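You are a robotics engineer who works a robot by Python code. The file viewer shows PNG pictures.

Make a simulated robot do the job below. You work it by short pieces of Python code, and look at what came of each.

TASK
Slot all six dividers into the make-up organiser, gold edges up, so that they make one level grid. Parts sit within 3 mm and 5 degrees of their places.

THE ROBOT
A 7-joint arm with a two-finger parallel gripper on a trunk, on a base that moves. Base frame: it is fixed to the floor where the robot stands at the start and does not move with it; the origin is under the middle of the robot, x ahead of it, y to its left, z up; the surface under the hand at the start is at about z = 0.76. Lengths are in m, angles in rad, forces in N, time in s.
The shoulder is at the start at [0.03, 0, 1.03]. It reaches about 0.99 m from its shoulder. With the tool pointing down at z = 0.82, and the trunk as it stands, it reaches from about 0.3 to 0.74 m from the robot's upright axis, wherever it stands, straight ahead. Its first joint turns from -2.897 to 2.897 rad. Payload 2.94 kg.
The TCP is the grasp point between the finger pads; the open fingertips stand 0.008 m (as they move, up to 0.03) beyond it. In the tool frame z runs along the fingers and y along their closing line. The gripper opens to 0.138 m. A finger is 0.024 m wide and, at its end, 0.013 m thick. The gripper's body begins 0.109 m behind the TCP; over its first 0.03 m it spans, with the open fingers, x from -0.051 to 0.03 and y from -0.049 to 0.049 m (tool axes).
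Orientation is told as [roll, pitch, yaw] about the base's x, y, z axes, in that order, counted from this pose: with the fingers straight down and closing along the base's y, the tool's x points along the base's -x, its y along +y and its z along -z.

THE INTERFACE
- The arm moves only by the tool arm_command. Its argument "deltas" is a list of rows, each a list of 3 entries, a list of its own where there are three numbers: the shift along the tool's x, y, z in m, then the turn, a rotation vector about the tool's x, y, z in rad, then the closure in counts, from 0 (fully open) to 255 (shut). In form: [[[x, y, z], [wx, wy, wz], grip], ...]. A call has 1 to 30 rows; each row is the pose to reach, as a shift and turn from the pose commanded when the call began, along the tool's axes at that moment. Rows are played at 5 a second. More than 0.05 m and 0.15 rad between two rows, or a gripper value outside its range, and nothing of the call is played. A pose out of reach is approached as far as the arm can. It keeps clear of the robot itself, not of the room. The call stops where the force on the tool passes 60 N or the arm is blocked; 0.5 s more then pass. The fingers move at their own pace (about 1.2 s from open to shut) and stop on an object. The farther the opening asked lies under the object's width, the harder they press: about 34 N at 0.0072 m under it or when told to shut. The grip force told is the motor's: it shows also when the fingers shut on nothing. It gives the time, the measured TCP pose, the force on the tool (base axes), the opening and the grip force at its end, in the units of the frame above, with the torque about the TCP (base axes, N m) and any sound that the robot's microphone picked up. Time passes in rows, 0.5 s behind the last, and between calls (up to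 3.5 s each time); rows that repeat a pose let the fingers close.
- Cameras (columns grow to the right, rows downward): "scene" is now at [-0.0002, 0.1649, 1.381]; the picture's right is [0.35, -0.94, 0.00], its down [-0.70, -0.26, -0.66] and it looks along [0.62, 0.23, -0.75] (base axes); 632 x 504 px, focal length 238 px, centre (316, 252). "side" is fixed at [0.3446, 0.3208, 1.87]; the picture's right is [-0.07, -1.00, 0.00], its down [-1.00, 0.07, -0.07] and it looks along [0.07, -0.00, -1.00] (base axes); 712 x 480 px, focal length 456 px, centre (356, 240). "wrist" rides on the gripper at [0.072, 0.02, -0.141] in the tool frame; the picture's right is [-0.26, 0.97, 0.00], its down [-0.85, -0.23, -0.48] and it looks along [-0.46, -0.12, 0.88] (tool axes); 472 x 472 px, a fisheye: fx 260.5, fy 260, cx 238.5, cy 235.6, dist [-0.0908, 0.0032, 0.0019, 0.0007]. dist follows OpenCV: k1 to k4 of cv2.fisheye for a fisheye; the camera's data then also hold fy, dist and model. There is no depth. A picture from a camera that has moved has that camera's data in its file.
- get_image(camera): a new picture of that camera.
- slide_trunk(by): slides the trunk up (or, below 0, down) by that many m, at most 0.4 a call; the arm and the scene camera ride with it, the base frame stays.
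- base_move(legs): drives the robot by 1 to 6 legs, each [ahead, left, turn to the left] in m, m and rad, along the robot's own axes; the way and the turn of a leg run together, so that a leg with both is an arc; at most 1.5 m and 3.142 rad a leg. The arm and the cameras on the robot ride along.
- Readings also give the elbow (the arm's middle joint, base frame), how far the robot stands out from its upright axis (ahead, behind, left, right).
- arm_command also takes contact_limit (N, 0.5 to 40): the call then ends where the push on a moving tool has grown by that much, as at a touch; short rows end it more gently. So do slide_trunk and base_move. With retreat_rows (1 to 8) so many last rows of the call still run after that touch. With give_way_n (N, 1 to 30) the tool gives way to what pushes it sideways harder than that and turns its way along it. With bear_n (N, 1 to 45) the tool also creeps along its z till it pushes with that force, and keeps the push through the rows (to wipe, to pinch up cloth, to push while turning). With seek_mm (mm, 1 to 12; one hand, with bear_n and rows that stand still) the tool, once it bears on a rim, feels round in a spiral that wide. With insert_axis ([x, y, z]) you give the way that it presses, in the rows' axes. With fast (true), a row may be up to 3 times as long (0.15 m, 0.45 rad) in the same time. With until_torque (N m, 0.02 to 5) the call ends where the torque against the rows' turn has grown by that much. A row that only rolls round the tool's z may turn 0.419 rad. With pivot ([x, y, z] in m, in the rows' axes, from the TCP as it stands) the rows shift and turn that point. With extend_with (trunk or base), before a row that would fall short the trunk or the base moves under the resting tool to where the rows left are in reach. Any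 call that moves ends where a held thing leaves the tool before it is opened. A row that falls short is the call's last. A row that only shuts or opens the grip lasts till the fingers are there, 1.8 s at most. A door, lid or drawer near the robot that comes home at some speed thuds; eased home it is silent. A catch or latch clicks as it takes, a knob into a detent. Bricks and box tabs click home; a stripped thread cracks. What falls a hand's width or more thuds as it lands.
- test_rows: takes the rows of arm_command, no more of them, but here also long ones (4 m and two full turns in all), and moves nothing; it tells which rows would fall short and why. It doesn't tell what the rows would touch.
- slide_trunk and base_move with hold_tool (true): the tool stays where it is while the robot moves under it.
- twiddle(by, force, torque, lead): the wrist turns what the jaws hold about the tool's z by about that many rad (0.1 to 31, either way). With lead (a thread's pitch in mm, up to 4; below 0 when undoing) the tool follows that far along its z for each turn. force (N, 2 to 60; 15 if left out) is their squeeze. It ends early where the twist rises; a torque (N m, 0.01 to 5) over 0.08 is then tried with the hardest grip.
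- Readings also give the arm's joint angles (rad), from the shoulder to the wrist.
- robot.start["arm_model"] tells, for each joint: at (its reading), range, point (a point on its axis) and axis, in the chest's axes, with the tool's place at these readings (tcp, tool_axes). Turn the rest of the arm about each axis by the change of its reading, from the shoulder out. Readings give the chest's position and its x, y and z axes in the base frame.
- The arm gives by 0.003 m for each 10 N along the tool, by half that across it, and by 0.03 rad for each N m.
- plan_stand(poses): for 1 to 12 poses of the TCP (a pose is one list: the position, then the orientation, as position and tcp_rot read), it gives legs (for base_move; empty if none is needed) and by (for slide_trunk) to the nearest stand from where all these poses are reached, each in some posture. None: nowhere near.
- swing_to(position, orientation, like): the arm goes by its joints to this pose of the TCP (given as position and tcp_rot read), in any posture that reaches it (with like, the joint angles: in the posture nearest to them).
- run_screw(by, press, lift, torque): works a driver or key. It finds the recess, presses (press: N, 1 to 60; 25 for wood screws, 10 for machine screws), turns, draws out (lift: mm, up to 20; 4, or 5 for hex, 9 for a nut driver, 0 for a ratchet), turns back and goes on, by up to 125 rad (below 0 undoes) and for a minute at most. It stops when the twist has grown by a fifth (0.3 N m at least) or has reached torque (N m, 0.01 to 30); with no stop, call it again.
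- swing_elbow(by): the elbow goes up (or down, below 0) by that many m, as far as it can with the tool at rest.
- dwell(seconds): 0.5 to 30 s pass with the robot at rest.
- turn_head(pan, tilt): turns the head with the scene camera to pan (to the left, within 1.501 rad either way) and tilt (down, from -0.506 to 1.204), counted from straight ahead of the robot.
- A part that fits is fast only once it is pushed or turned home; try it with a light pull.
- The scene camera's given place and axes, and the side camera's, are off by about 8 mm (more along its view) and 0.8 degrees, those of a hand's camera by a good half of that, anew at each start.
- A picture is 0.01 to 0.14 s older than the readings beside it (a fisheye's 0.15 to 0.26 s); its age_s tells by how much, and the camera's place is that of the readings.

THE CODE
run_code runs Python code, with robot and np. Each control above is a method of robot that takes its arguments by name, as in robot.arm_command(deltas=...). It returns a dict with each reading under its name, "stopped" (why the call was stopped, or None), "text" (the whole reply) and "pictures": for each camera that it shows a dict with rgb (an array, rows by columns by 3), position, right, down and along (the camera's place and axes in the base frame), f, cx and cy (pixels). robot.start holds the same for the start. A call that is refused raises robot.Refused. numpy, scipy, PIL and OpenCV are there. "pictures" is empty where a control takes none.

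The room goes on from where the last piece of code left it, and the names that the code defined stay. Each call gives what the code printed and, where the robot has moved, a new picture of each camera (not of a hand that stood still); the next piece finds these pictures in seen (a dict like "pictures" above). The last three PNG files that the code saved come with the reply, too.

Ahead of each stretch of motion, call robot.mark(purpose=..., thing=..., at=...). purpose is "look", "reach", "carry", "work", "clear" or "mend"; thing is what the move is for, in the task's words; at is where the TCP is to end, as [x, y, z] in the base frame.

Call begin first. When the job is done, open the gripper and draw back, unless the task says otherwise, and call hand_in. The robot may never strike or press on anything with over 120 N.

Request:
begin()

```text
The code runs in /workdir/runs/start0.
t: 0.0
position: [0.3666, 0.2319, 1.0965]
tcp_rot: [0.001, 0.001, 0.0]
ft_force: [-0.2, 0.2, -0.2]
moment: [0.03, 0.0, 0.01]
opening: 0.1378
finger_force: 0.1
joint angles: [-0.199, 0.068, 0.429, 1.66, -0.028, 1.421, 0.632]
elbow: [0.0832, 0.0247, 1.3868]
trunk travel left (down, up): [-0.25, 0.204]
robot x, y, heading: [0.0026, -0.0025, 0.001]
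stands out: [0.416, 0.283, 0.325, 0.283]
chest position: [-0.0, 0.0005, 1.0306]
chest axes: [[1.0, 0.0, 0.0], [0.0, 1.0, 0.0], [0.0, 0.0, 1.0]]
head pan, tilt: [0.358, 0.848]
at 0 s; pictures: scene, wrist, side
```

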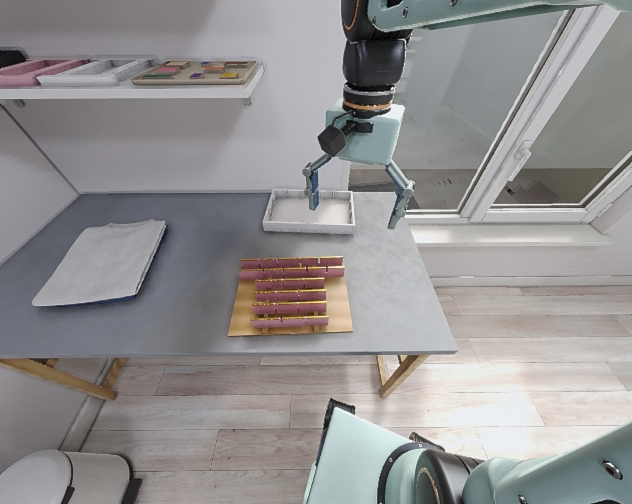

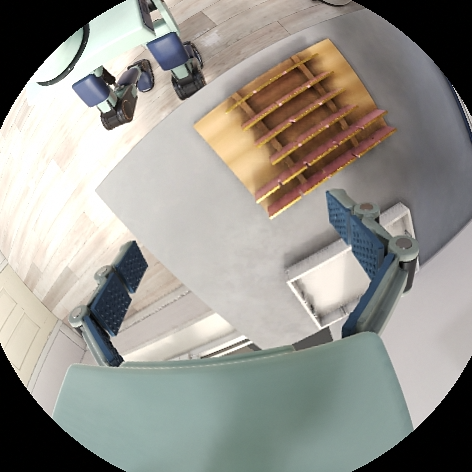

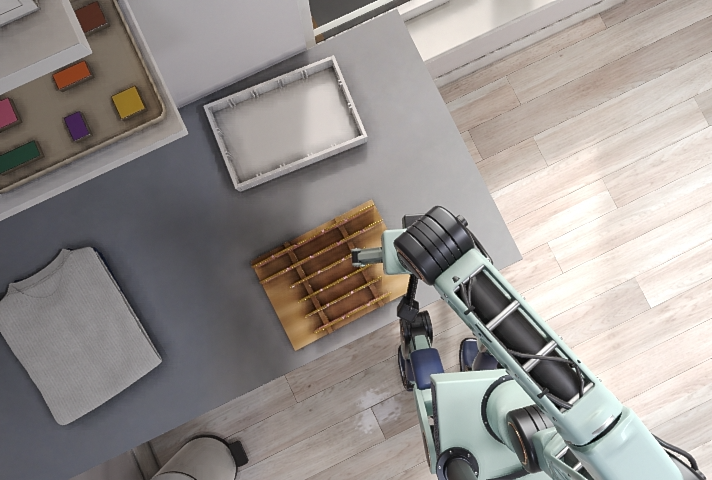

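```python
import numpy as np, cv2
from PIL import Image
print(robot.start.keys())
for k,v in robot.start.items():
    if k not in('pictures',): print(k, v)
P=robot.start['pictures']
for c in P:
    print(c,{k:(v if k!='rgb' else v.shape) for k,v in P[c].items()})
def crop(p,box,s,name,interp=cv2.INTER_CUBIC):
    im=p['rgb'] if isinstance(p,dict) else p
    x0,y0,x1,y1=box
    o=cv2.resize(np.ascontiguousarray(im[y0:y1,x0:x1]),None,fx=s,fy=s,interpolation=interp)
    Image.fromarray(o).save(name)
crop(P['scene'],(215,175,375,345),6,'a.png')
crop(P['side'],(190,45,400,360),4,'b.png')
crop(P['wrist'],(180,25,430,340),4,'c.png')
```

```text
dict_keys(['stopped', 'text', 't', 'position', 'tcp_rot', 'ft_force', 'moment', 'opening', 'finger_force', 'joint angles', 'elbow', 'trunk travel left (down, up)', 'robot x, y, heading', 'stands out', 'chest position', 'chest axes', 'head pan, tilt', 'pictures', 'arm_model'])
stopped None
text t: 0.0
position: [0.3666, 0.2319, 1.0965]
tcp_rot: [0.001, 0.001, 0.0]
ft_force: [-0.2, 0.2, -0.2]
moment: [0.03, 0.0, 0.01]
opening: 0.1378
finger_force: 0.1
joint angles: [-0.199, 0.068, 0.429, 1.66, -0.028, 1.421, 0.632]
elbow: [0.0832, 0.0247, 1.3868]
trunk travel left (down, up): [-0.25, 0.204]
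robot x, y, heading: [0.0026, -0.0025, 0.001]
stands out: [0.416, 0.283, 0.325, 0.283]
chest position: [-0.0, 0.0005, 1.0306]
chest axes: [[1.0, 0.0, 0.0], [0.0, 1.0, 0.0], [0.0, 0.0, 1.0]]
head pan, tilt: [0.358, 0.848]
t 0.0
position [0.3666, 0.2319, 1.0965]
tcp_rot [0.001, 0.001, 0.0]
ft_force [-0.2, 0.2, -0.2]
moment [0.03, 0.0, 0.01]
opening 0.1378
finger_force 0.1
joint angles [-0.199, 0.068, 0.429, 1.66, -0.028, 1.421, 0.632]
elbow [0.0832, 0.0247, 1.3868]
trunk travel left (down, up) [-0.25, 0.204]
robot x, y, heading [0.0026, -0.0025, 0.001]
stands out [0.416, 0.283, 0.325, 0.283]
chest position [-0.0, 0.0005, 1.0306]
chest axes [[1.0, 0.0, 0.0], [0.0, 1.0, 0.0], [0.0, 0.0, 1.0]]
head pan, tilt [0.358, 0.848]
arm_model {'at': [-0.19862, 0.06737, 0.42987, 1.65963, -0.02845, 1.4207, 0.63198], 'range': [[-2.86234, 2.86234], [-1.46608, 2.05949], [-2.56563, 2.56563], [0.03491, 2.56563], [-2.86234, 2.86234], [-2.00713, 2.00713], [-3.00197, 3.00197]], 'point': [[0.03, 0.0, -0.14], [0.03, 0.0, 0.0], [0.0371, 0.0014, 0.1078], [0.0814, 0.0249, 0.3571], [0.1754, 0.0925, 0.3741], [0.3653, 0.2316, 0.3385], [0.3653, 0.2315, 0.2685]], 'axis': [[0.0, 0.0, -1.0], [-0.1974, 0.9803, 0.0], [0.0661, 0.0133, 0.9977], [-0.5871, 0.8091, 0.0281], [0.7978, 0.5841, -0.1496], [-0.5907, 0.8069, -0.0001], [0.0, -0.0001, -1.0]], 'slides': [False, False, False, False, False, False, False], 'tcp': [0.3653, 0.2315, 0.0665], 'tool_axes': [[-1.0, 0.0, 0.0], [0.0, 1.0, -0.0001], [0.0, -0.0001, -1.0]]}
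scene {'position': array([-2.000e-04,  1.649e-01,  1.381e+00]), 'right': array([ 0.3508, -0.9364,  0.    ]), 'down': array([-0.7022, -0.263 , -0.6616]), 'along': array([ 0.6196,  0.2321, -0.7498]), 'f': 238.0, 'cx': 316.0, 'cy': 252.0, 'age_s': 0.031, 'rgb': (504, 632, 3)}
wrist {'position': array([0.2939, 0.2527, 1.2367]), 'right': array([ 2.619e-01,  9.651e-01, -6.000e-04]), 'down': array([ 0.8493, -0.2302,  0.4751]), 'along': array([ 0.4585, -0.125 , -0.8799]), 'f': 260.5, 'cx': 238.5, 'cy': 235.6, 'fy': 260.0, 'dist': array([-0.0908,  0.0032,  0.0019,  0.0007]), 'model': 'fisheye', 'age_s': 0.175, 'rgb': (472, 472, 3)}
side {'position': array([0.3446, 0.3208, 1.87  ]), 'right': array([-0.0716, -0.9974,  0.    ]), 'down': array([-0.9951,  0.0714, -0.0677]), 'along': array([ 0.0675, -0.0048, -0.9977]), 'f': 455.6, 'cx': 356.0, 'cy': 240.0, 'age_s': 0.077, 'rgb': (480, 712, 3)}
at 0 s; pictures: a.png, b.png, c.png
```

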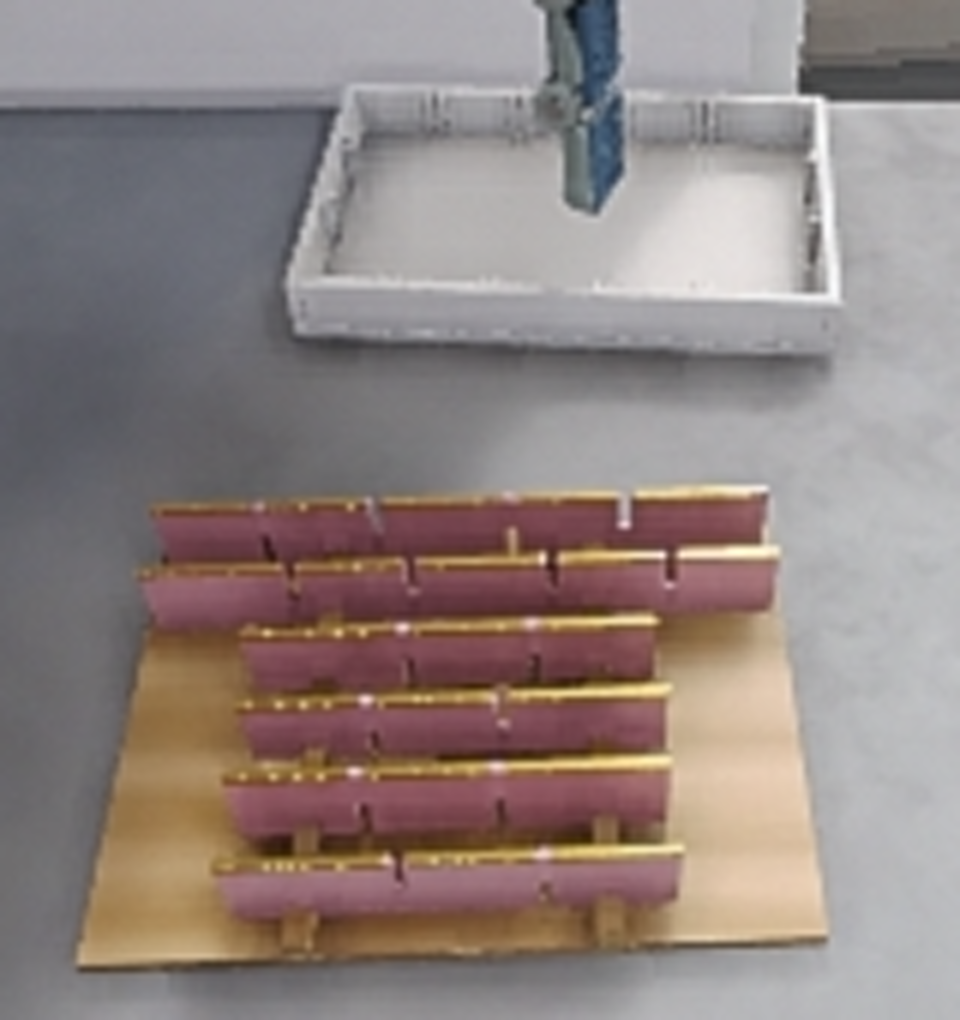

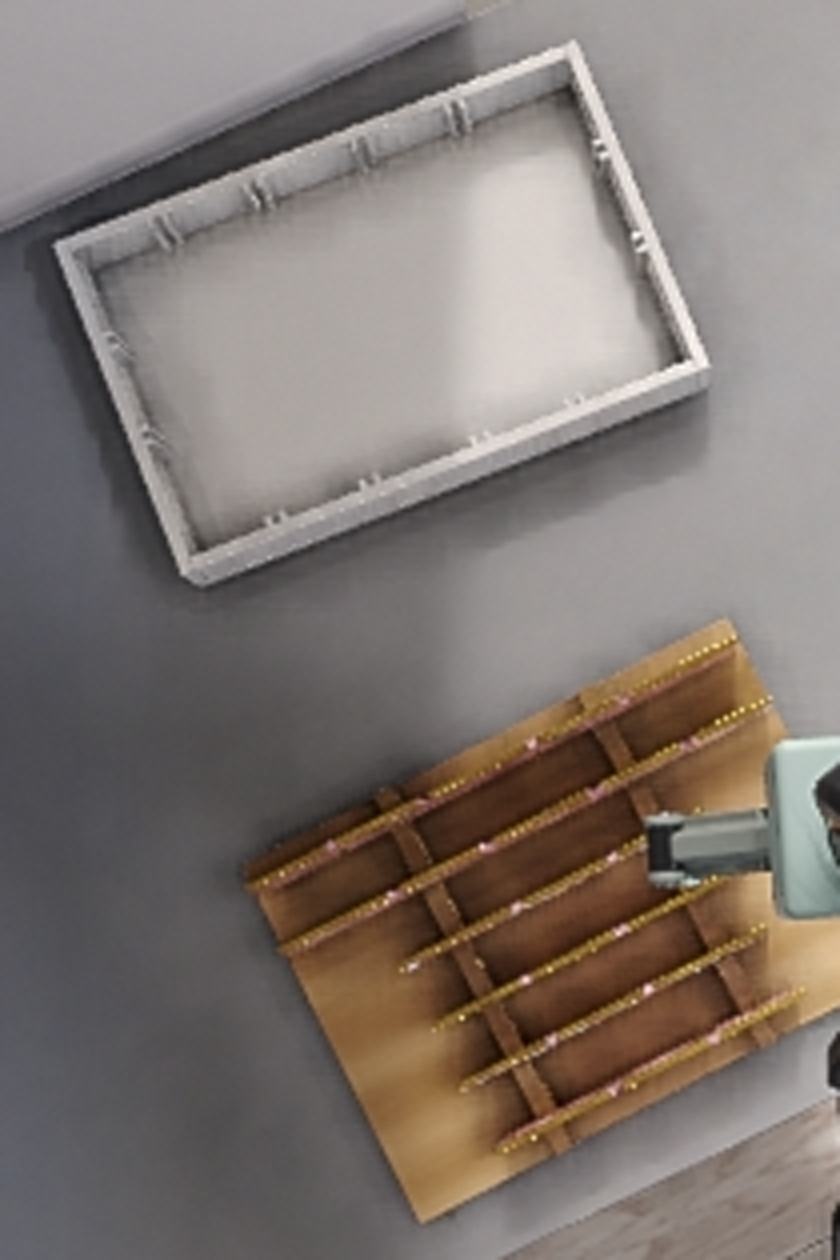

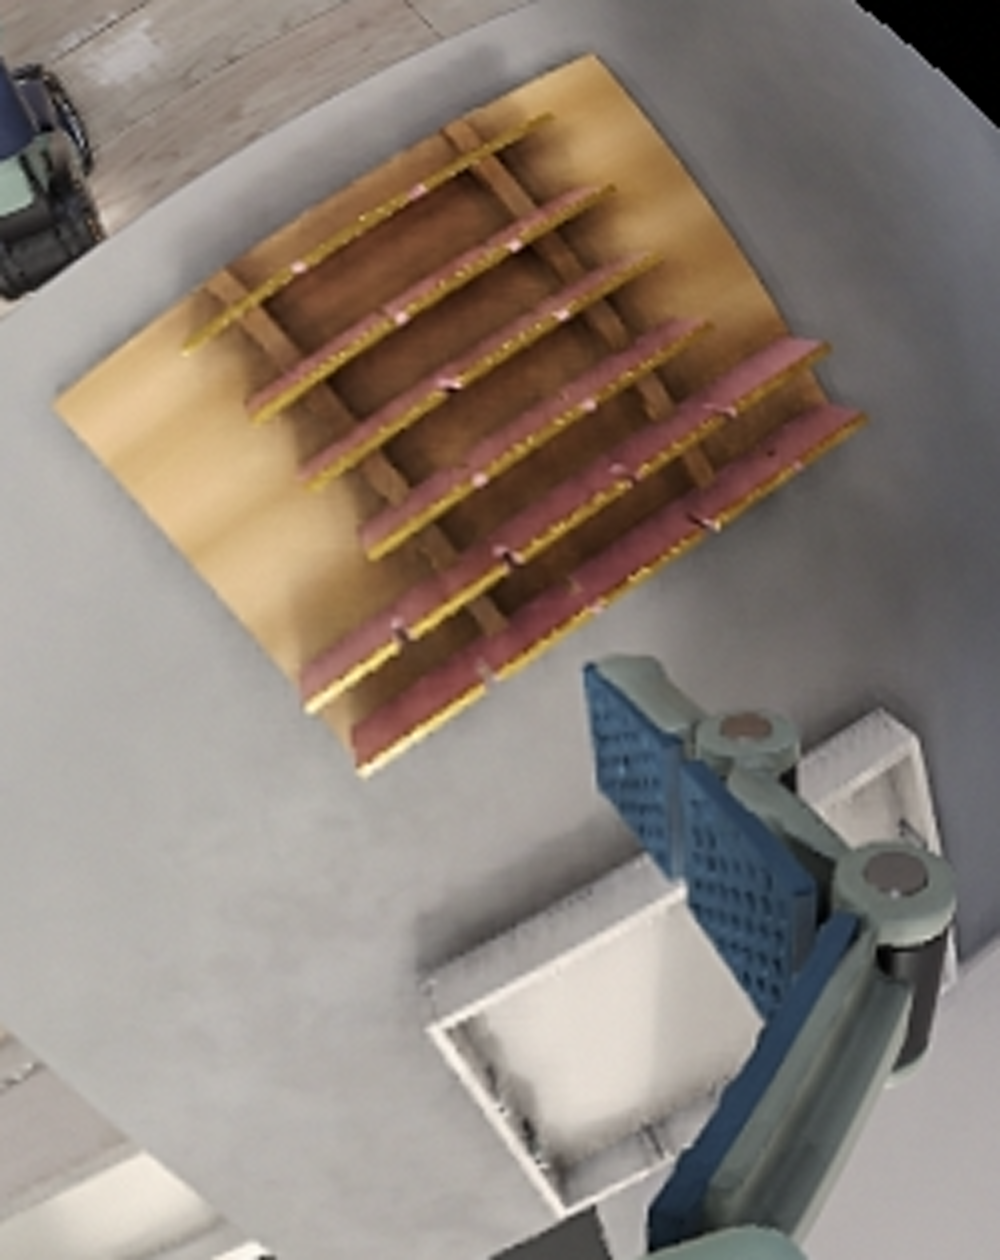

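```python
def grab(cam,n=6):
    ps=[robot.get_image(camera=cam) for i in range(n)]
    ps=[p['pictures'][cam] for p in ps]
    q=dict(ps[-1]); q['f32']=np.mean([p['rgb'].astype(np.float32) for p in ps],0); q['rgb']=np.clip(q['f32']+.5,0,255).astype(np.uint8)
    q['sd']=np.std([p['rgb'].astype(np.float32) for p in ps],0).mean()
    return q
r=robot.get_image(camera='side'); print(r.keys(), r['text'])
S0={c:grab(c,8) for c in ('scene','side','wrist')}
for c in S0: print(c,S0[c]['sd'])
crop(S0['scene'],(225,248,360,342),9,'a.png',cv2.INTER_LANCZOS4)
crop(S0['side'],(195,48,378,198),7,'b.png',cv2.INTER_LANCZOS4)
crop(S0['side'],(245,192,415,356),7,'c.png',cv2.INTER_LANCZOS4)
```

```text
dict_keys(['stopped', 'text', 'taken', 'pictures']) taken
scene 0.69094896
side 0.6838656
wrist 7.6982
at 0 s; pictures: a.png, b.png, c.png
```

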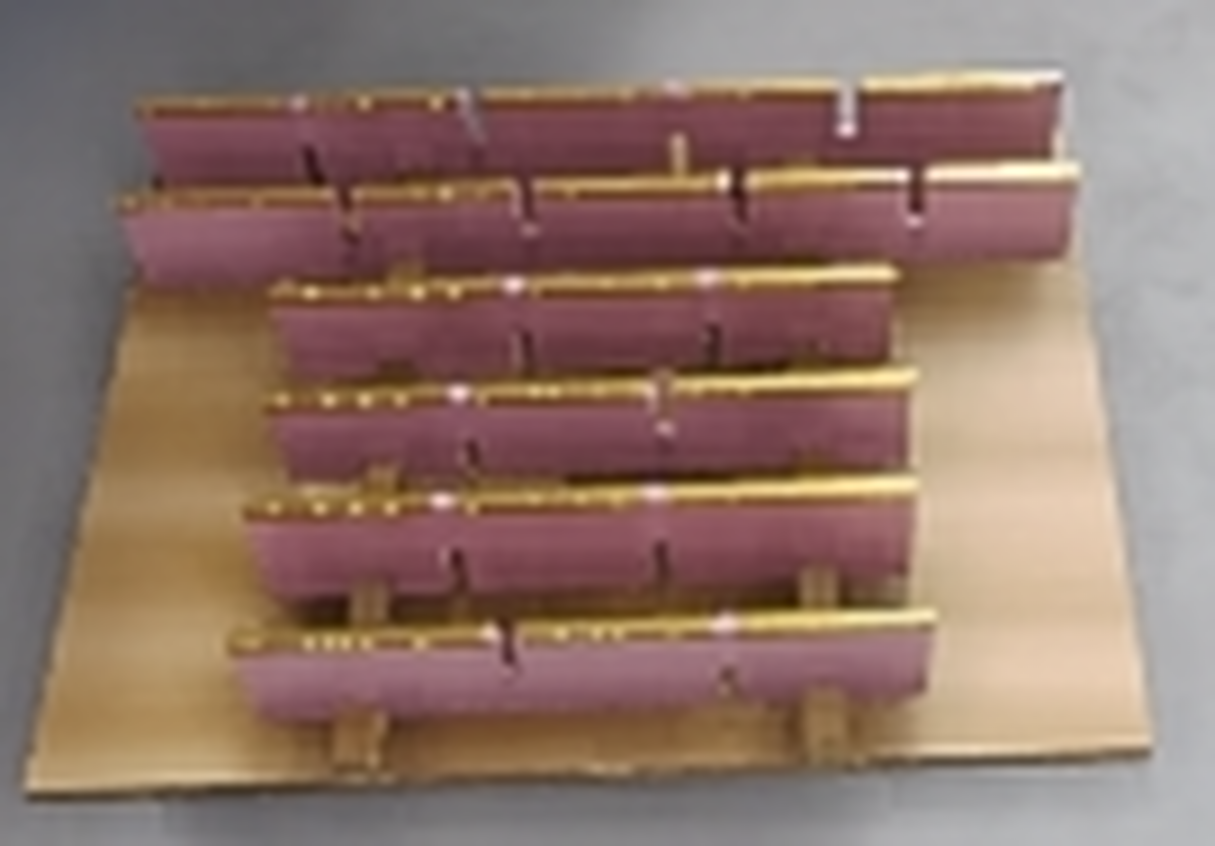

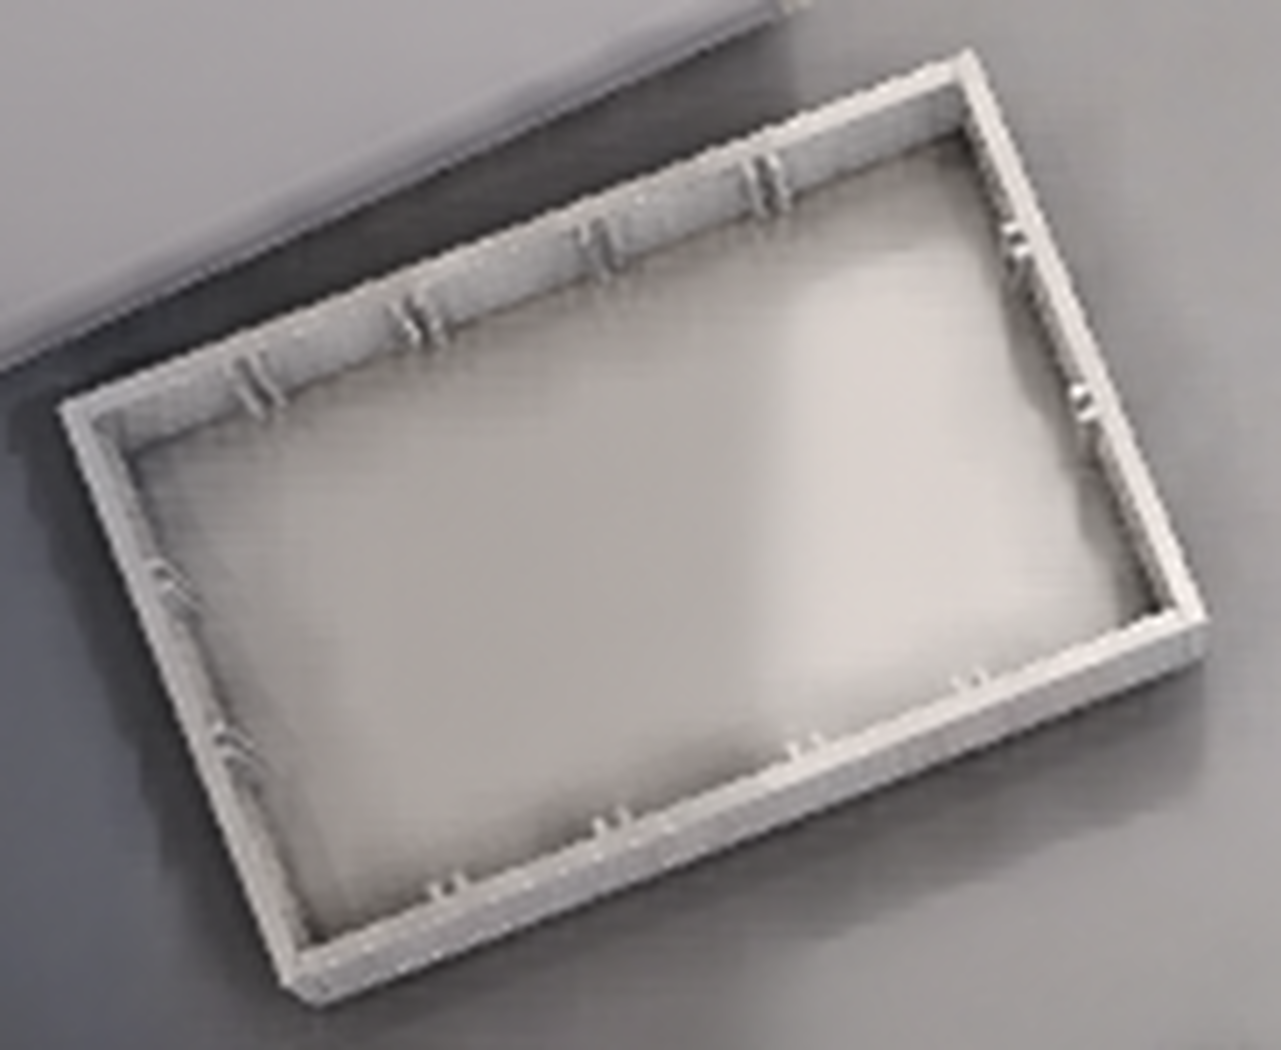

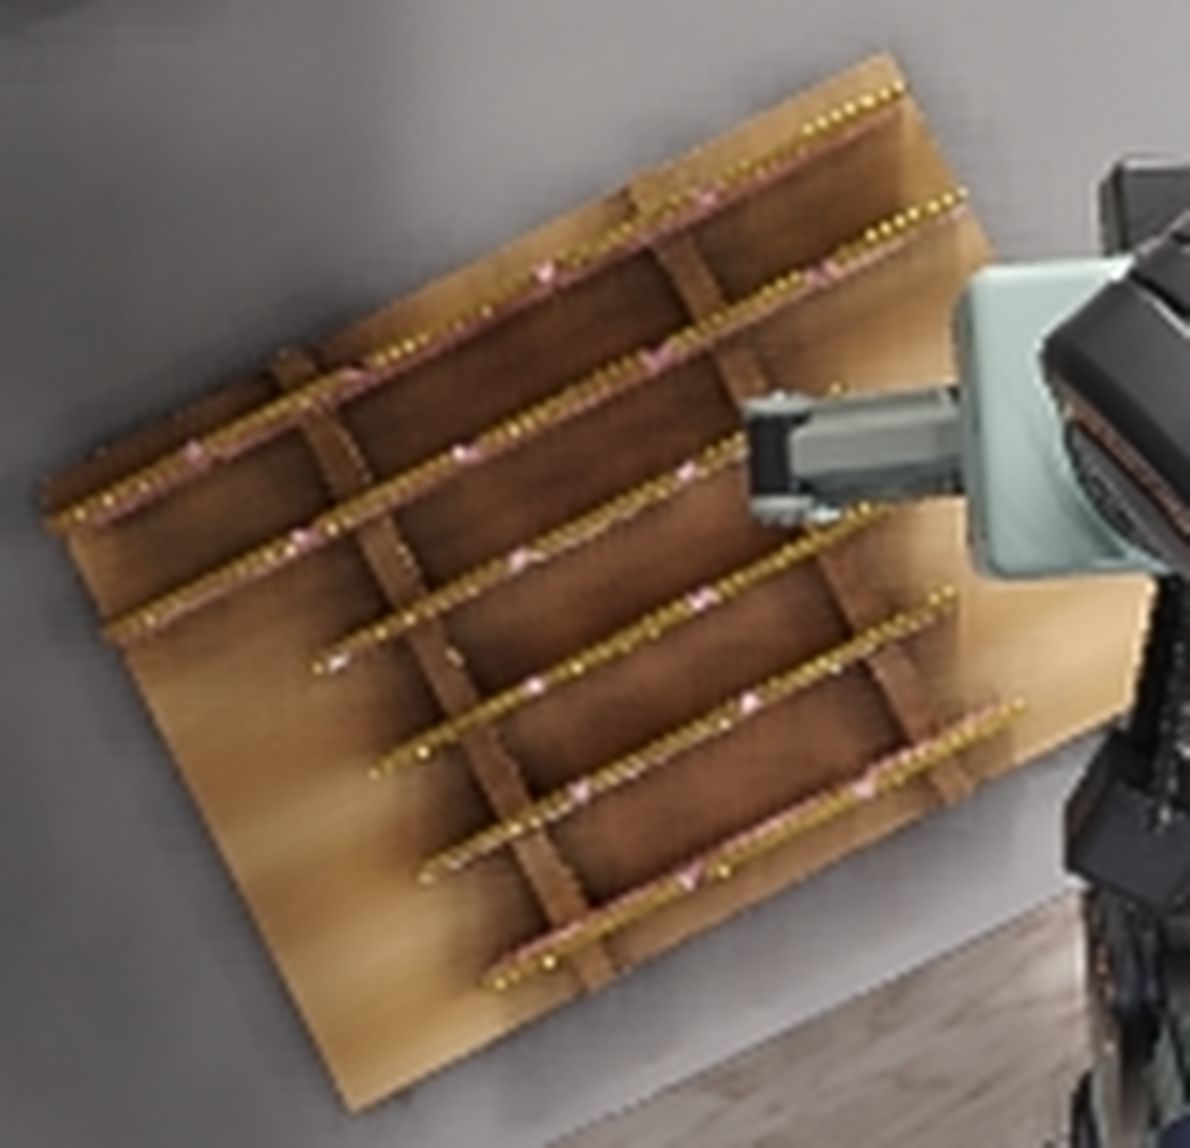

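```python
from scipy.spatial.transform import Rotation as Rot
from scipy.optimize import least_squares
np.set_printoptions(precision=4,suppress=True,linewidth=160)
def camR(p):
    R=np.array([p['right'],p['down'],p['along']],float).T
    u,s,vt=np.linalg.svd(R); return u@vt
def ray(p,uv):
    uv=np.atleast_2d(np.array(uv,float))
    x=(uv[:,0]-p['cx'])/p['f']; y=(uv[:,1]-p['cy'])/p.get('fy',p['f'])
    if p.get('model')=='fisheye':
        td=np.hypot(x,y); k=p['dist']; th=td.copy()
        for i in range(20):
            f=th*(1+k[0]*th**2+k[1]*th**4+k[2]*th**6+k[3]*th**8)-td
            df=1+3*k[0]*th**2+5*k[1]*th**4+7*k[2]*th**6+9*k[3]*th**8
            th-=f/df
        s=np.sin(th)/np.maximum(td,1e-12)
        d=np.stack([x*s,y*s,np.cos(th)],1)
    else:
        d=np.stack([x,y,np.ones_like(x)],1); d/=np.linalg.norm(d,axis=1)[:,None]
    return d@camR(p).T
def proj(p,X):
    X=np.atleast_2d(np.array(X,float)); c=(X-p['position'])@camR(p)
    if p.get('model')=='fisheye':
        r=np.hypot(c[:,0],c[:,1]); th=np.arctan2(r,c[:,2]); k=p['dist']
        td=th*(1+k[0]*th**2+k[1]*th**4+k[2]*th**6+k[3]*th**8); s=td/np.maximum(r,1e-12)
        return np.stack([p['cx']+p['f']*c[:,0]*s,p['cy']+p['fy']*c[:,1]*s],1)
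    return np.stack([p['cx']+p['f']*c[:,0]/c[:,2],p['cy']+p['f']*c[:,1]/c[:,2]],1)
def onz(p,uv,z):
    d=ray(p,uv); t=(z-p['position'][2])/d[:,2]; return p['position']+d*t[:,None]
def tri(obs):
    A=np.zeros((3,3));b=np.zeros(3)
    for p,uv in obs:
        d=ray(p,uv)[0];M=np.eye(3)-np.outer(d,d);A+=M;b+=M@p['position']
    X=np.linalg.solve(A,b); return X,[np.round(proj(p,X)[0]-uv,1) for p,uv in obs]
def un(uv,box,s): return (np.array(uv,float)+.5)/s-.5+np.array(box[:2])
bs=(195,48);bc=(245,192);ba=(225,248)
tray_side=[un(u,bs,7) for u in [(55,408),(970,47),(1208,620),(280,985)]]
tray_scene=[un(u,(215,175),6) for u in [(345,86),(826,95),(841,302),(287,283)]]
for a,b in zip(tray_side,tray_scene): print(tri([(S0['side'],a),(S0['scene'],b)]))
print('rack')
rs=[un(u,bc,7) for u in [(352,1112),(48,525),(905,88),(105,638),(968,192),(312,668),(370,772),(418,880),(955,595),(485,988),(1025,705)]]
rc=[un(u,ba,9) for u in [(24,793),(135,106),(1062,76),(115,205),(1080,168),(270,291),(262,402),(245,512),(920,483),(228,645),(937,615)]]
for a,b in zip(rs,rc): print(tri([(S0['side'],a),(S0['scene'],b)]))
ws=[robot.get_image(camera='wrist')['pictures']['wrist']['rgb'].astype(float) for i in range(5)]
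print([w.mean((0,1)) for w in ws],[np.abs(w-ws[0]).mean() for w in ws])
crop(S0['wrist'],(180,25,430,240),5,'a.png',cv2.INTER_LANCZOS4)
crop(ws[-1].astype(np.uint8),(180,25,430,240),5,'b.png',cv2.INTER_LANCZOS4)
```

```text
(array([0.7749, 0.6646, 0.7792]), [array([ 1. , -0.6]), array([-0.6,  0. ])])
(array([0.8805, 0.3332, 0.7831]), [array([ 2.3, -0.9]), array([-1.4,  0. ])])
(array([0.6699, 0.2662, 0.7822]), [array([ 1.7, -0.6]), array([-1.2,  0. ])])
(array([0.5654, 0.5962, 0.782 ]), [array([ 1. , -0.7]), array([-0.8,  0. ])])
rack
(array([0.1599, 0.4858, 0.734 ]), [array([-0.4,  0.4]), array([ 0.5, -0.1])])
(array([0.3723, 0.5672, 0.79  ]), [array([-0.1,  0.1]), array([ 0.1, -0. ])])
(array([0.5013, 0.2637, 0.7897]), [array([ 1.3, -0.5]), array([-1.,  0.])])
(array([0.3329, 0.5506, 0.788 ]), [array([-0.1,  0.1]), array([ 0.1, -0. ])])
(array([0.4641, 0.2455, 0.7884]), [array([ 1. , -0.4]), array([-0.8,  0. ])])
(array([0.3182, 0.4807, 0.7914]), [array([ 0., -0.]), array([-0.,  0.])])
(array([0.2819, 0.4638, 0.7865]), [array([ 0.1, -0.1]), array([-0.1,  0. ])])
(array([0.2452, 0.4494, 0.7861]), [array([ 0.4, -0.3]), array([-0.4,  0.1])])
(array([0.3282, 0.2592, 0.7847]), [array([ 1.4, -0.6]), array([-1.3,  0. ])])
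(array([0.2064, 0.4307, 0.7841]), [array([-0.2,  0.2]), array([ 0.2, -0. ])])
(array([0.289 , 0.2392, 0.7828]), [array([ 1. , -0.4]), array([-0.9,  0. ])])
[array([140.9954, 138.8219, 131.9503]), array([138.3929, 136.1505, 129.3548]), array([137.9983, 135.7396, 128.9597]), array([144.0125, 141.9337, 135.0178]), array([135.7127, 133.4315, 126.7414])] [np.float64(0.0), np.float64(2.6799889878387435), np.float64(3.074541558939002), np.float64(3.118612647227808), np.float64(5.335046502441827)]
at 0 s; pictures: a.png, b.png
```

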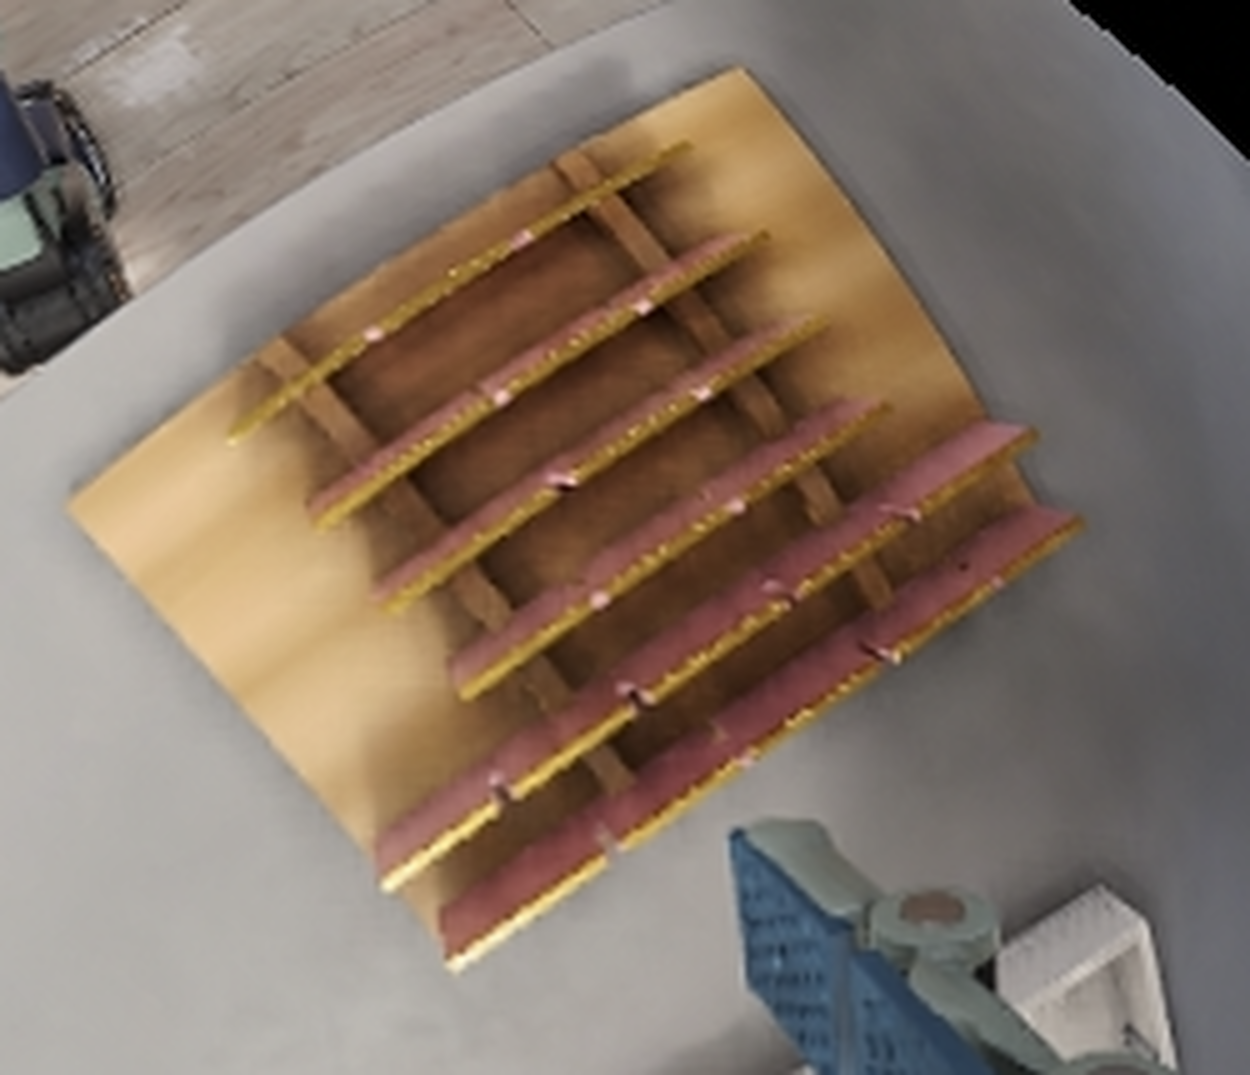

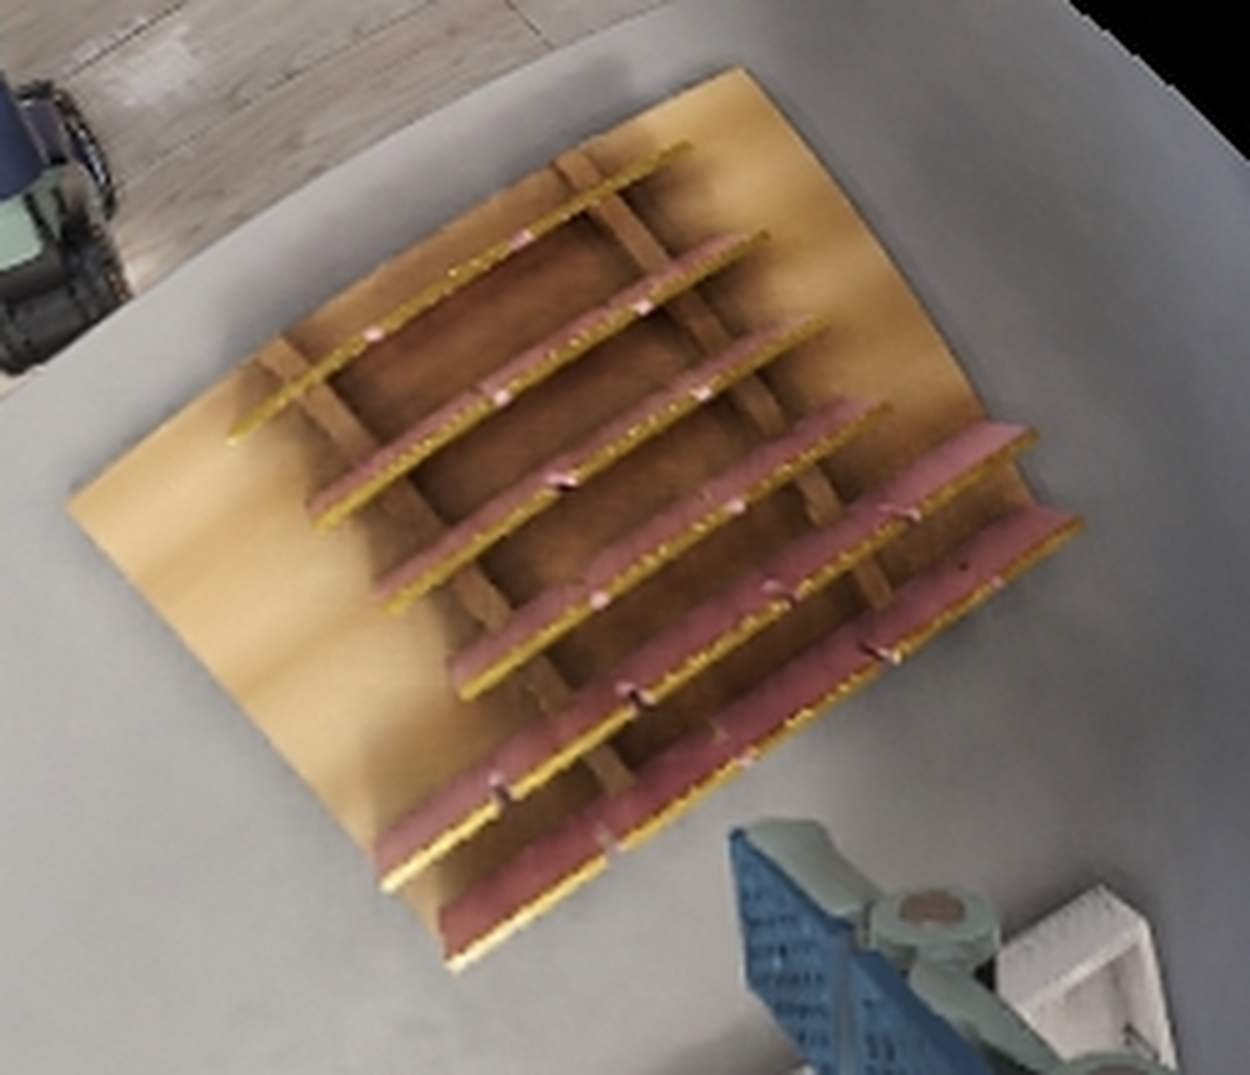

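```python
crop(S0['side'],(330,170,712,480),3,'a.png',cv2.INTER_LANCZOS4)
crop(S0['wrist'],(20,0,240,160),5,'b.png',cv2.INTER_LANCZOS4)
crop(S0['scene'],(250,300,632,504),3,'c.png',cv2.INTER_LANCZOS4)
print('corner',tri([(S0['side'],np.array([522,260.])),(S0['scene'],np.array([457,350.])),(S0['wrist'],np.array([95,190.]))]))
print(onz(S0['side'],[(522,260),(397,10),(100,449),(180,107)],0.745))
d=np.deg2rad
poses=[[0.40,0.398,0.81,0,0,d(113)],[0.76,0.477,0.87,0,0,d(-72.3)],[0.76,0.477,0.80,0,0,d(-72.3)],[0.325,0.367,0.81,0,0,d(113)],[0.248,0.335,0.81,0,0,d(-67)],[0.248,0.335,0.88,0,0,d(-67)],
[0.69,0.568,0.87,0,0,d(17.7)],[0.69,0.568,0.80,0,0,d(17.7)],[0.75,0.38,0.87,0,0,d(17.7)],[0.437,0.415,0.81,0,0,d(-67)],[0.287,0.354,0.81,0,0,d(113)]]
r=robot.plan_stand(poses=poses); print(r)
```

```text
corner (array([ 0.3448, -0.1029,  0.7342]), [array([ 3.6, -1.4]), array([-2. , -2.2]), array([ 0.6, -3.6])])
[[ 0.3421 -0.0897  0.745 ]
 [ 1.0025  0.1683  0.745 ]
 [-0.0368  0.9642  0.745 ]
 [ 0.7883  0.7345  0.745 ]]
{'stopped': None, 'text': 'legs: [[0.225, 0.225, 0.0], [0.0, 0.0, 0.262]]\nby: -0.2', 'legs': [[0.225, 0.225, 0.0], [0.0, 0.0, 0.262]], 'by': -0.2, 'pictures': {}}
at 0 s; pictures: scene, wrist, side, a.png, b.png, c.png
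```

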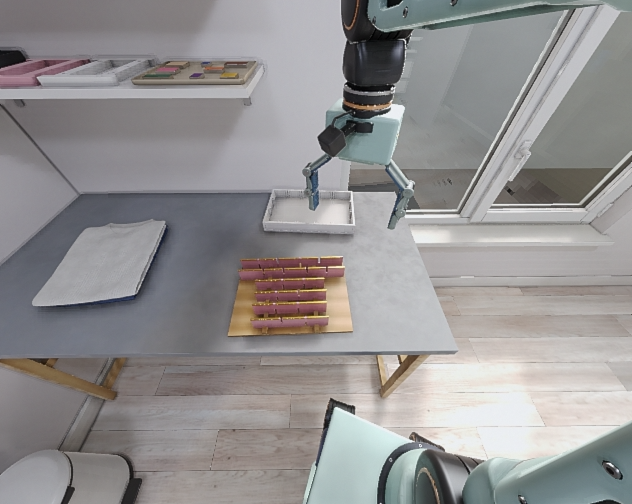

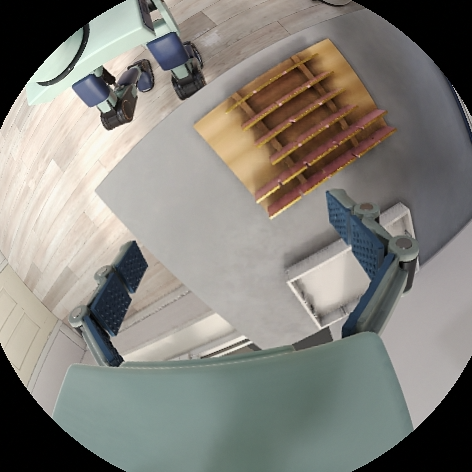

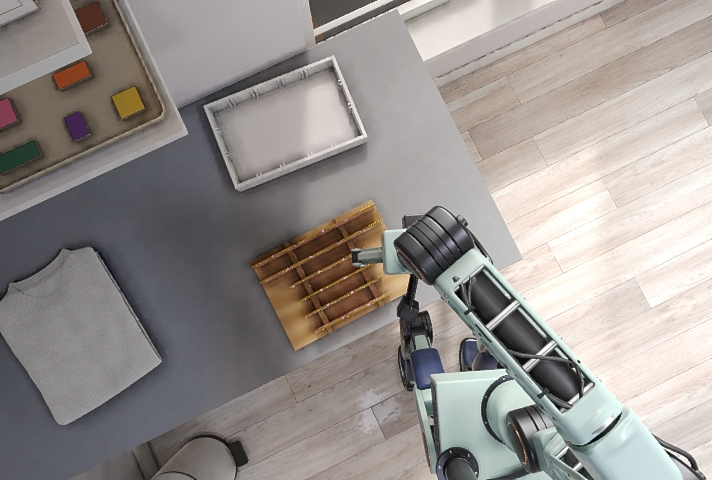

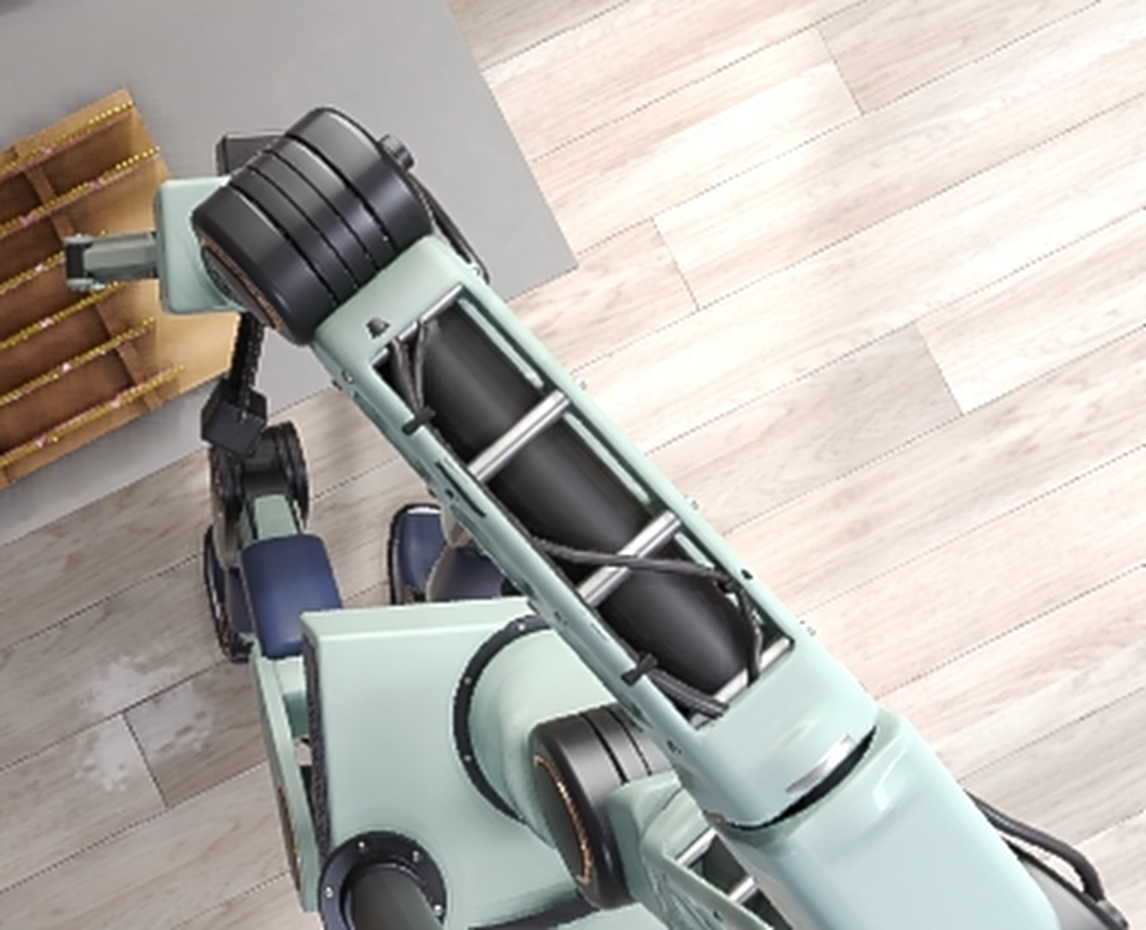

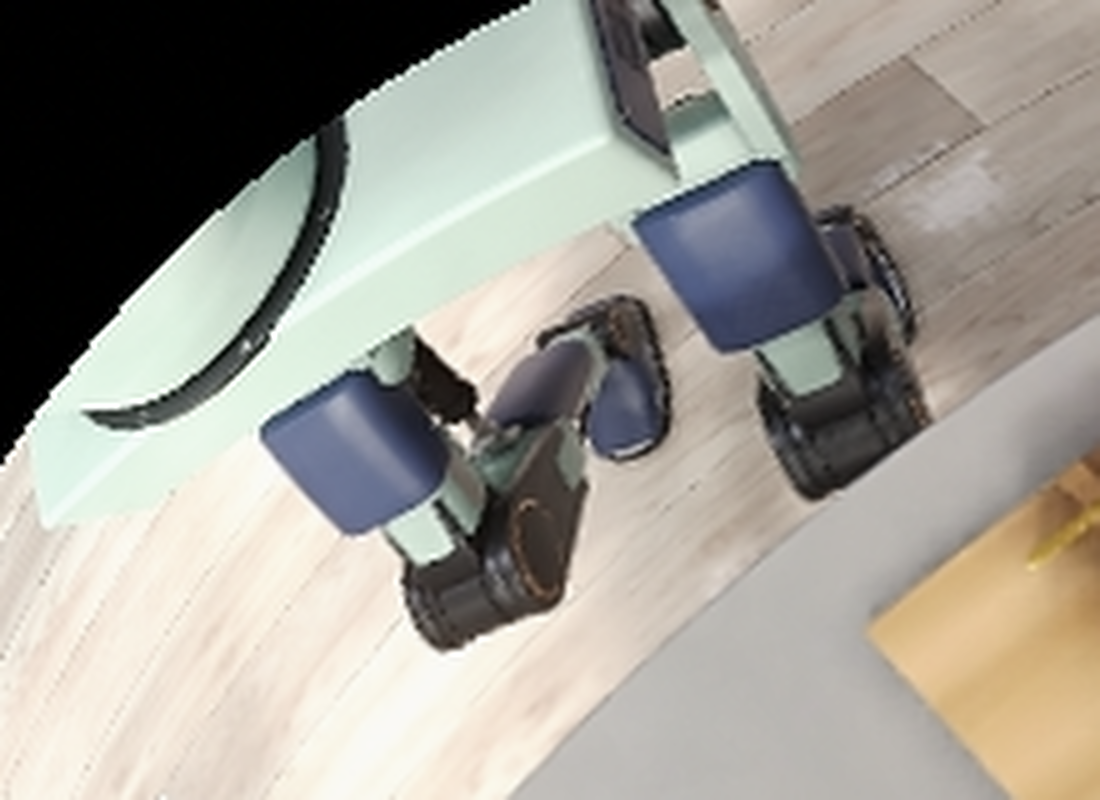

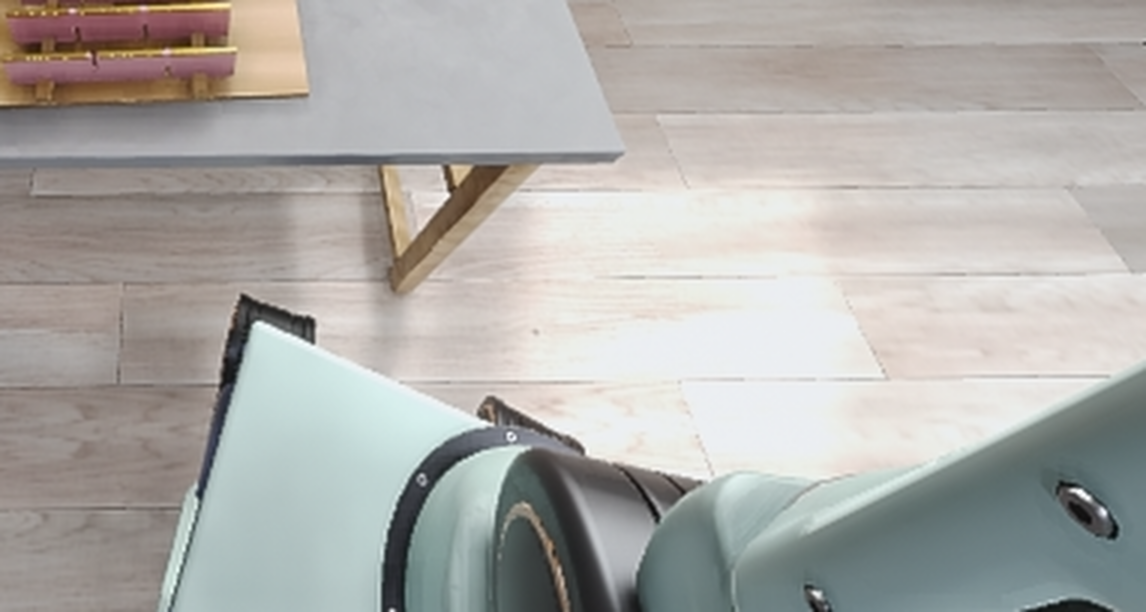

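```python
sd=lambda u:un(u,(330,170),3); wr=lambda u:un(u,(20,0),5); sc=lambda u:un(u,(250,300),3)
print('chest top front-left',tri([(S0['side'],sd((316,637))),(S0['wrist'],wr((612,125))),(S0['scene'],sc((253,322)))]))
print('chest bottom front-left',tri([(S0['side'],sd((301,613))),(S0['wrist'],wr((676,178)))]))
print('knee L',tri([(S0['side'],sd((262,425))),(S0['wrist'],wr((870,470))),(S0['scene'],sc((280,305)))]))
print('thigh cover L lower',tri([(S0['side'],sd((283,537))),(S0['wrist'],wr((778,335)))]))
print('thigh cover L upper',tri([(S0['side'],sd((268,656))),(S0['wrist'],wr((772,160)))]))
print('foot R toe',tri([(S0['side'],sd((420,505))),(S0['wrist'],wr((632,457)))]))
print('table leg foot',onz(S0['scene'],sc((402,292)),0))
print(robot.start['arm_model'])
```

```text
chest top front-left (array([0.0868, 0.1592, 0.8558]), [array([3.3, 1.6]), array([ 4.9, -1.4]), array([ 1.1, -1.5])])
chest bottom front-left (array([0.1028, 0.1646, 0.8217]), [array([ 2.6, -1.2]), array([ 3. , -2.2])])
knee L (array([0.1937, 0.1281, 0.3551]), [array([0.6, 1.1]), array([1.3, 0.3]), array([ 0.7, -0.1])])
thigh cover L lower (array([0.1199, 0.1404, 0.5848]), [array([ 2.5, -1.7]), array([ 2.3, -2.2])])
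thigh cover L upper (array([0.0106, 0.1637, 0.5873]), [array([ 2.4, -0.6]), array([ 2.4, -1.1])])
foot R toe (array([ 0.0909, -0.0581,  0.2719]), [array([ 0.6, -1.8]), array([ 0.2, -1.5])])
table leg foot [[ 0.349  -0.0679  0.    ]]
{'at': [-0.19862, 0.06737, 0.42987, 1.65963, -0.02845, 1.4207, 0.63198], 'range': [[-2.86234, 2.86234], [-1.46608, 2.05949], [-2.56563, 2.56563], [0.03491, 2.56563], [-2.86234, 2.86234], [-2.00713, 2.00713], [-3.00197, 3.00197]], 'point': [[0.03, 0.0, -0.14], [0.03, 0.0, 0.0], [0.0371, 0.0014, 0.1078], [0.0814, 0.0249, 0.3571], [0.1754, 0.0925, 0.3741], [0.3653, 0.2316, 0.3385], [0.3653, 0.2315, 0.2685]], 'axis': [[0.0, 0.0, -1.0], [-0.1974, 0.9803, 0.0], [0.0661, 0.0133, 0.9977], [-0.5871, 0.8091, 0.0281], [0.7978, 0.5841, -0.1496], [-0.5907, 0.8069, -0.0001], [0.0, -0.0001, -1.0]], 'slides': [False, False, False, False, False, False, False], 'tcp': [0.3653, 0.2315, 0.0665], 'tool_axes': [[-1.0, 0.0, 0.0], [0.0, 1.0, -0.0001], [0.0, -0.0001, -1.0]]}
at 0 s; pictures: none, as the robot has not moved
```

```python
R0=np.diag([-1.,1,-1])
def Rof(rpy): return Rot.from_euler('xyz',rpy).as_matrix()@R0
def rpyof(R): return Rot.from_matrix(R@R0.T).as_euler('xyz')
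last=robot.start
def row(p0,Rc,p,R,g):
    return [list(map(float,Rc.T@(np.array(p)-p0))),list(map(float,Rot.from_matrix(Rc.T@R).as_rotvec())),int(g)]
def test(pts,g=220):
    p0=np.array(last['position']);Rc=Rof(last['tcp_rot'])
    return robot.test_rows(deltas=[row(p0,Rc,q[:3],Rof(q[3:]),g) for q in pts])
for tgt in [(0.30,0,0.80),(0.26,0,0.80),(0.22,0,0.80),(0.18,0,0.80),(0.22,0.15,0.80),(0.18,0.22,0.80),(0.15,-0.2,0.8),(0.72,0,0.80),(0.74,0,0.80),(0.76,0,0.80),(0.30,0,0.60),(0.25,0,0.60),(0.22,0,0.7)]:
    r=test([[0.37,0,0.9,0,0,0],list(tgt)+[0,0,d(90)]]); print(tgt,r['text'].replace('\n',' | '))
```

```text
(0.3, 0, 0.8) every row is in reach
(0.26, 0, 0.8) would fall short: row 2 (row 2: joint 4 at its end (1 is at the shoulder); short by 0.041 m and 0.419 rad; the last pose is in reach with the trunk moved by -0.1 m; with extend_with the robot looks for a place from which the rows are in reach)
(0.22, 0, 0.8) would fall short: row 2 (row 2: joint 4 at its end (1 is at the shoulder); short by 0.078 m and 0.663 rad; the last pose is in reach with the trunk moved by -0.15 m; with extend_with the robot looks for a place from which the rows are in reach)
(0.18, 0, 0.8) would fall short: row 2 (row 2: joint 4 at its end (1 is at the shoulder); short by 0.115 m and 0.838 rad; the last pose is in reach with the trunk moved by -0.2 m; with extend_with the robot looks for a place from which the rows are in reach)
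(0.22, 0.15, 0.8) would fall short: row 2 (row 2: joint 4 at its end (1 is at the shoulder); short by 0.072 m and 0.489 rad; the last pose is in reach with the trunk moved by -0.1 m; with extend_with the robot looks for a place from which the rows are in reach)
(0.18, 0.22, 0.8) would fall short: row 2 (row 2: joint 4 at its end (1 is at the shoulder); short by 0.074 m and 0.367 rad; another posture of the arm reaches the last pose; with extend_with the robot looks for a place from which the rows are in reach)
(0.15, -0.2, 0.8) would fall short: row 2 (row 2: joint 4 at its end (1 is at the shoulder); short by 0.159 m and 0.785 rad; the last pose is in reach with the trunk moved by -0.1 m; with extend_with the robot looks for a place from which the rows are in reach)
(0.72, 0, 0.8) every row is in reach
(0.74, 0, 0.8) every row is in reach
(0.76, 0, 0.8) would fall short: row 2 (row 2: the arm is stretched; short by 0.016 m and 0.052 rad; no clear posture reaches the last pose from here; it does with the base 0.1 m ahead and 0.0 to the left; it does with the tool turned by [0.0, -0.262, 0.0] rad about the base axes; with extend_with the robot looks for a place from which the rows are in reach)
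(0.3, 0, 0.6) every row is in reach
(0.25, 0, 0.6) would fall short: row 2 (row 2: joint 4 at its end (1 is at the shoulder); short by 0.108 m and 0.524 rad; another posture of the arm reaches the last pose; with extend_with the robot looks for a place from which the rows are in reach)
(0.22, 0, 0.7) would fall short: row 2 (row 2: joint 4 at its end (1 is at the shoulder); short by 0.125 m and 0.785 rad; the last pose is in reach with the trunk moved by -0.25 m; with extend_with the robot looks for a place from which the rows are in reach)
at 0 s; pictures: scene, wrist, side
```

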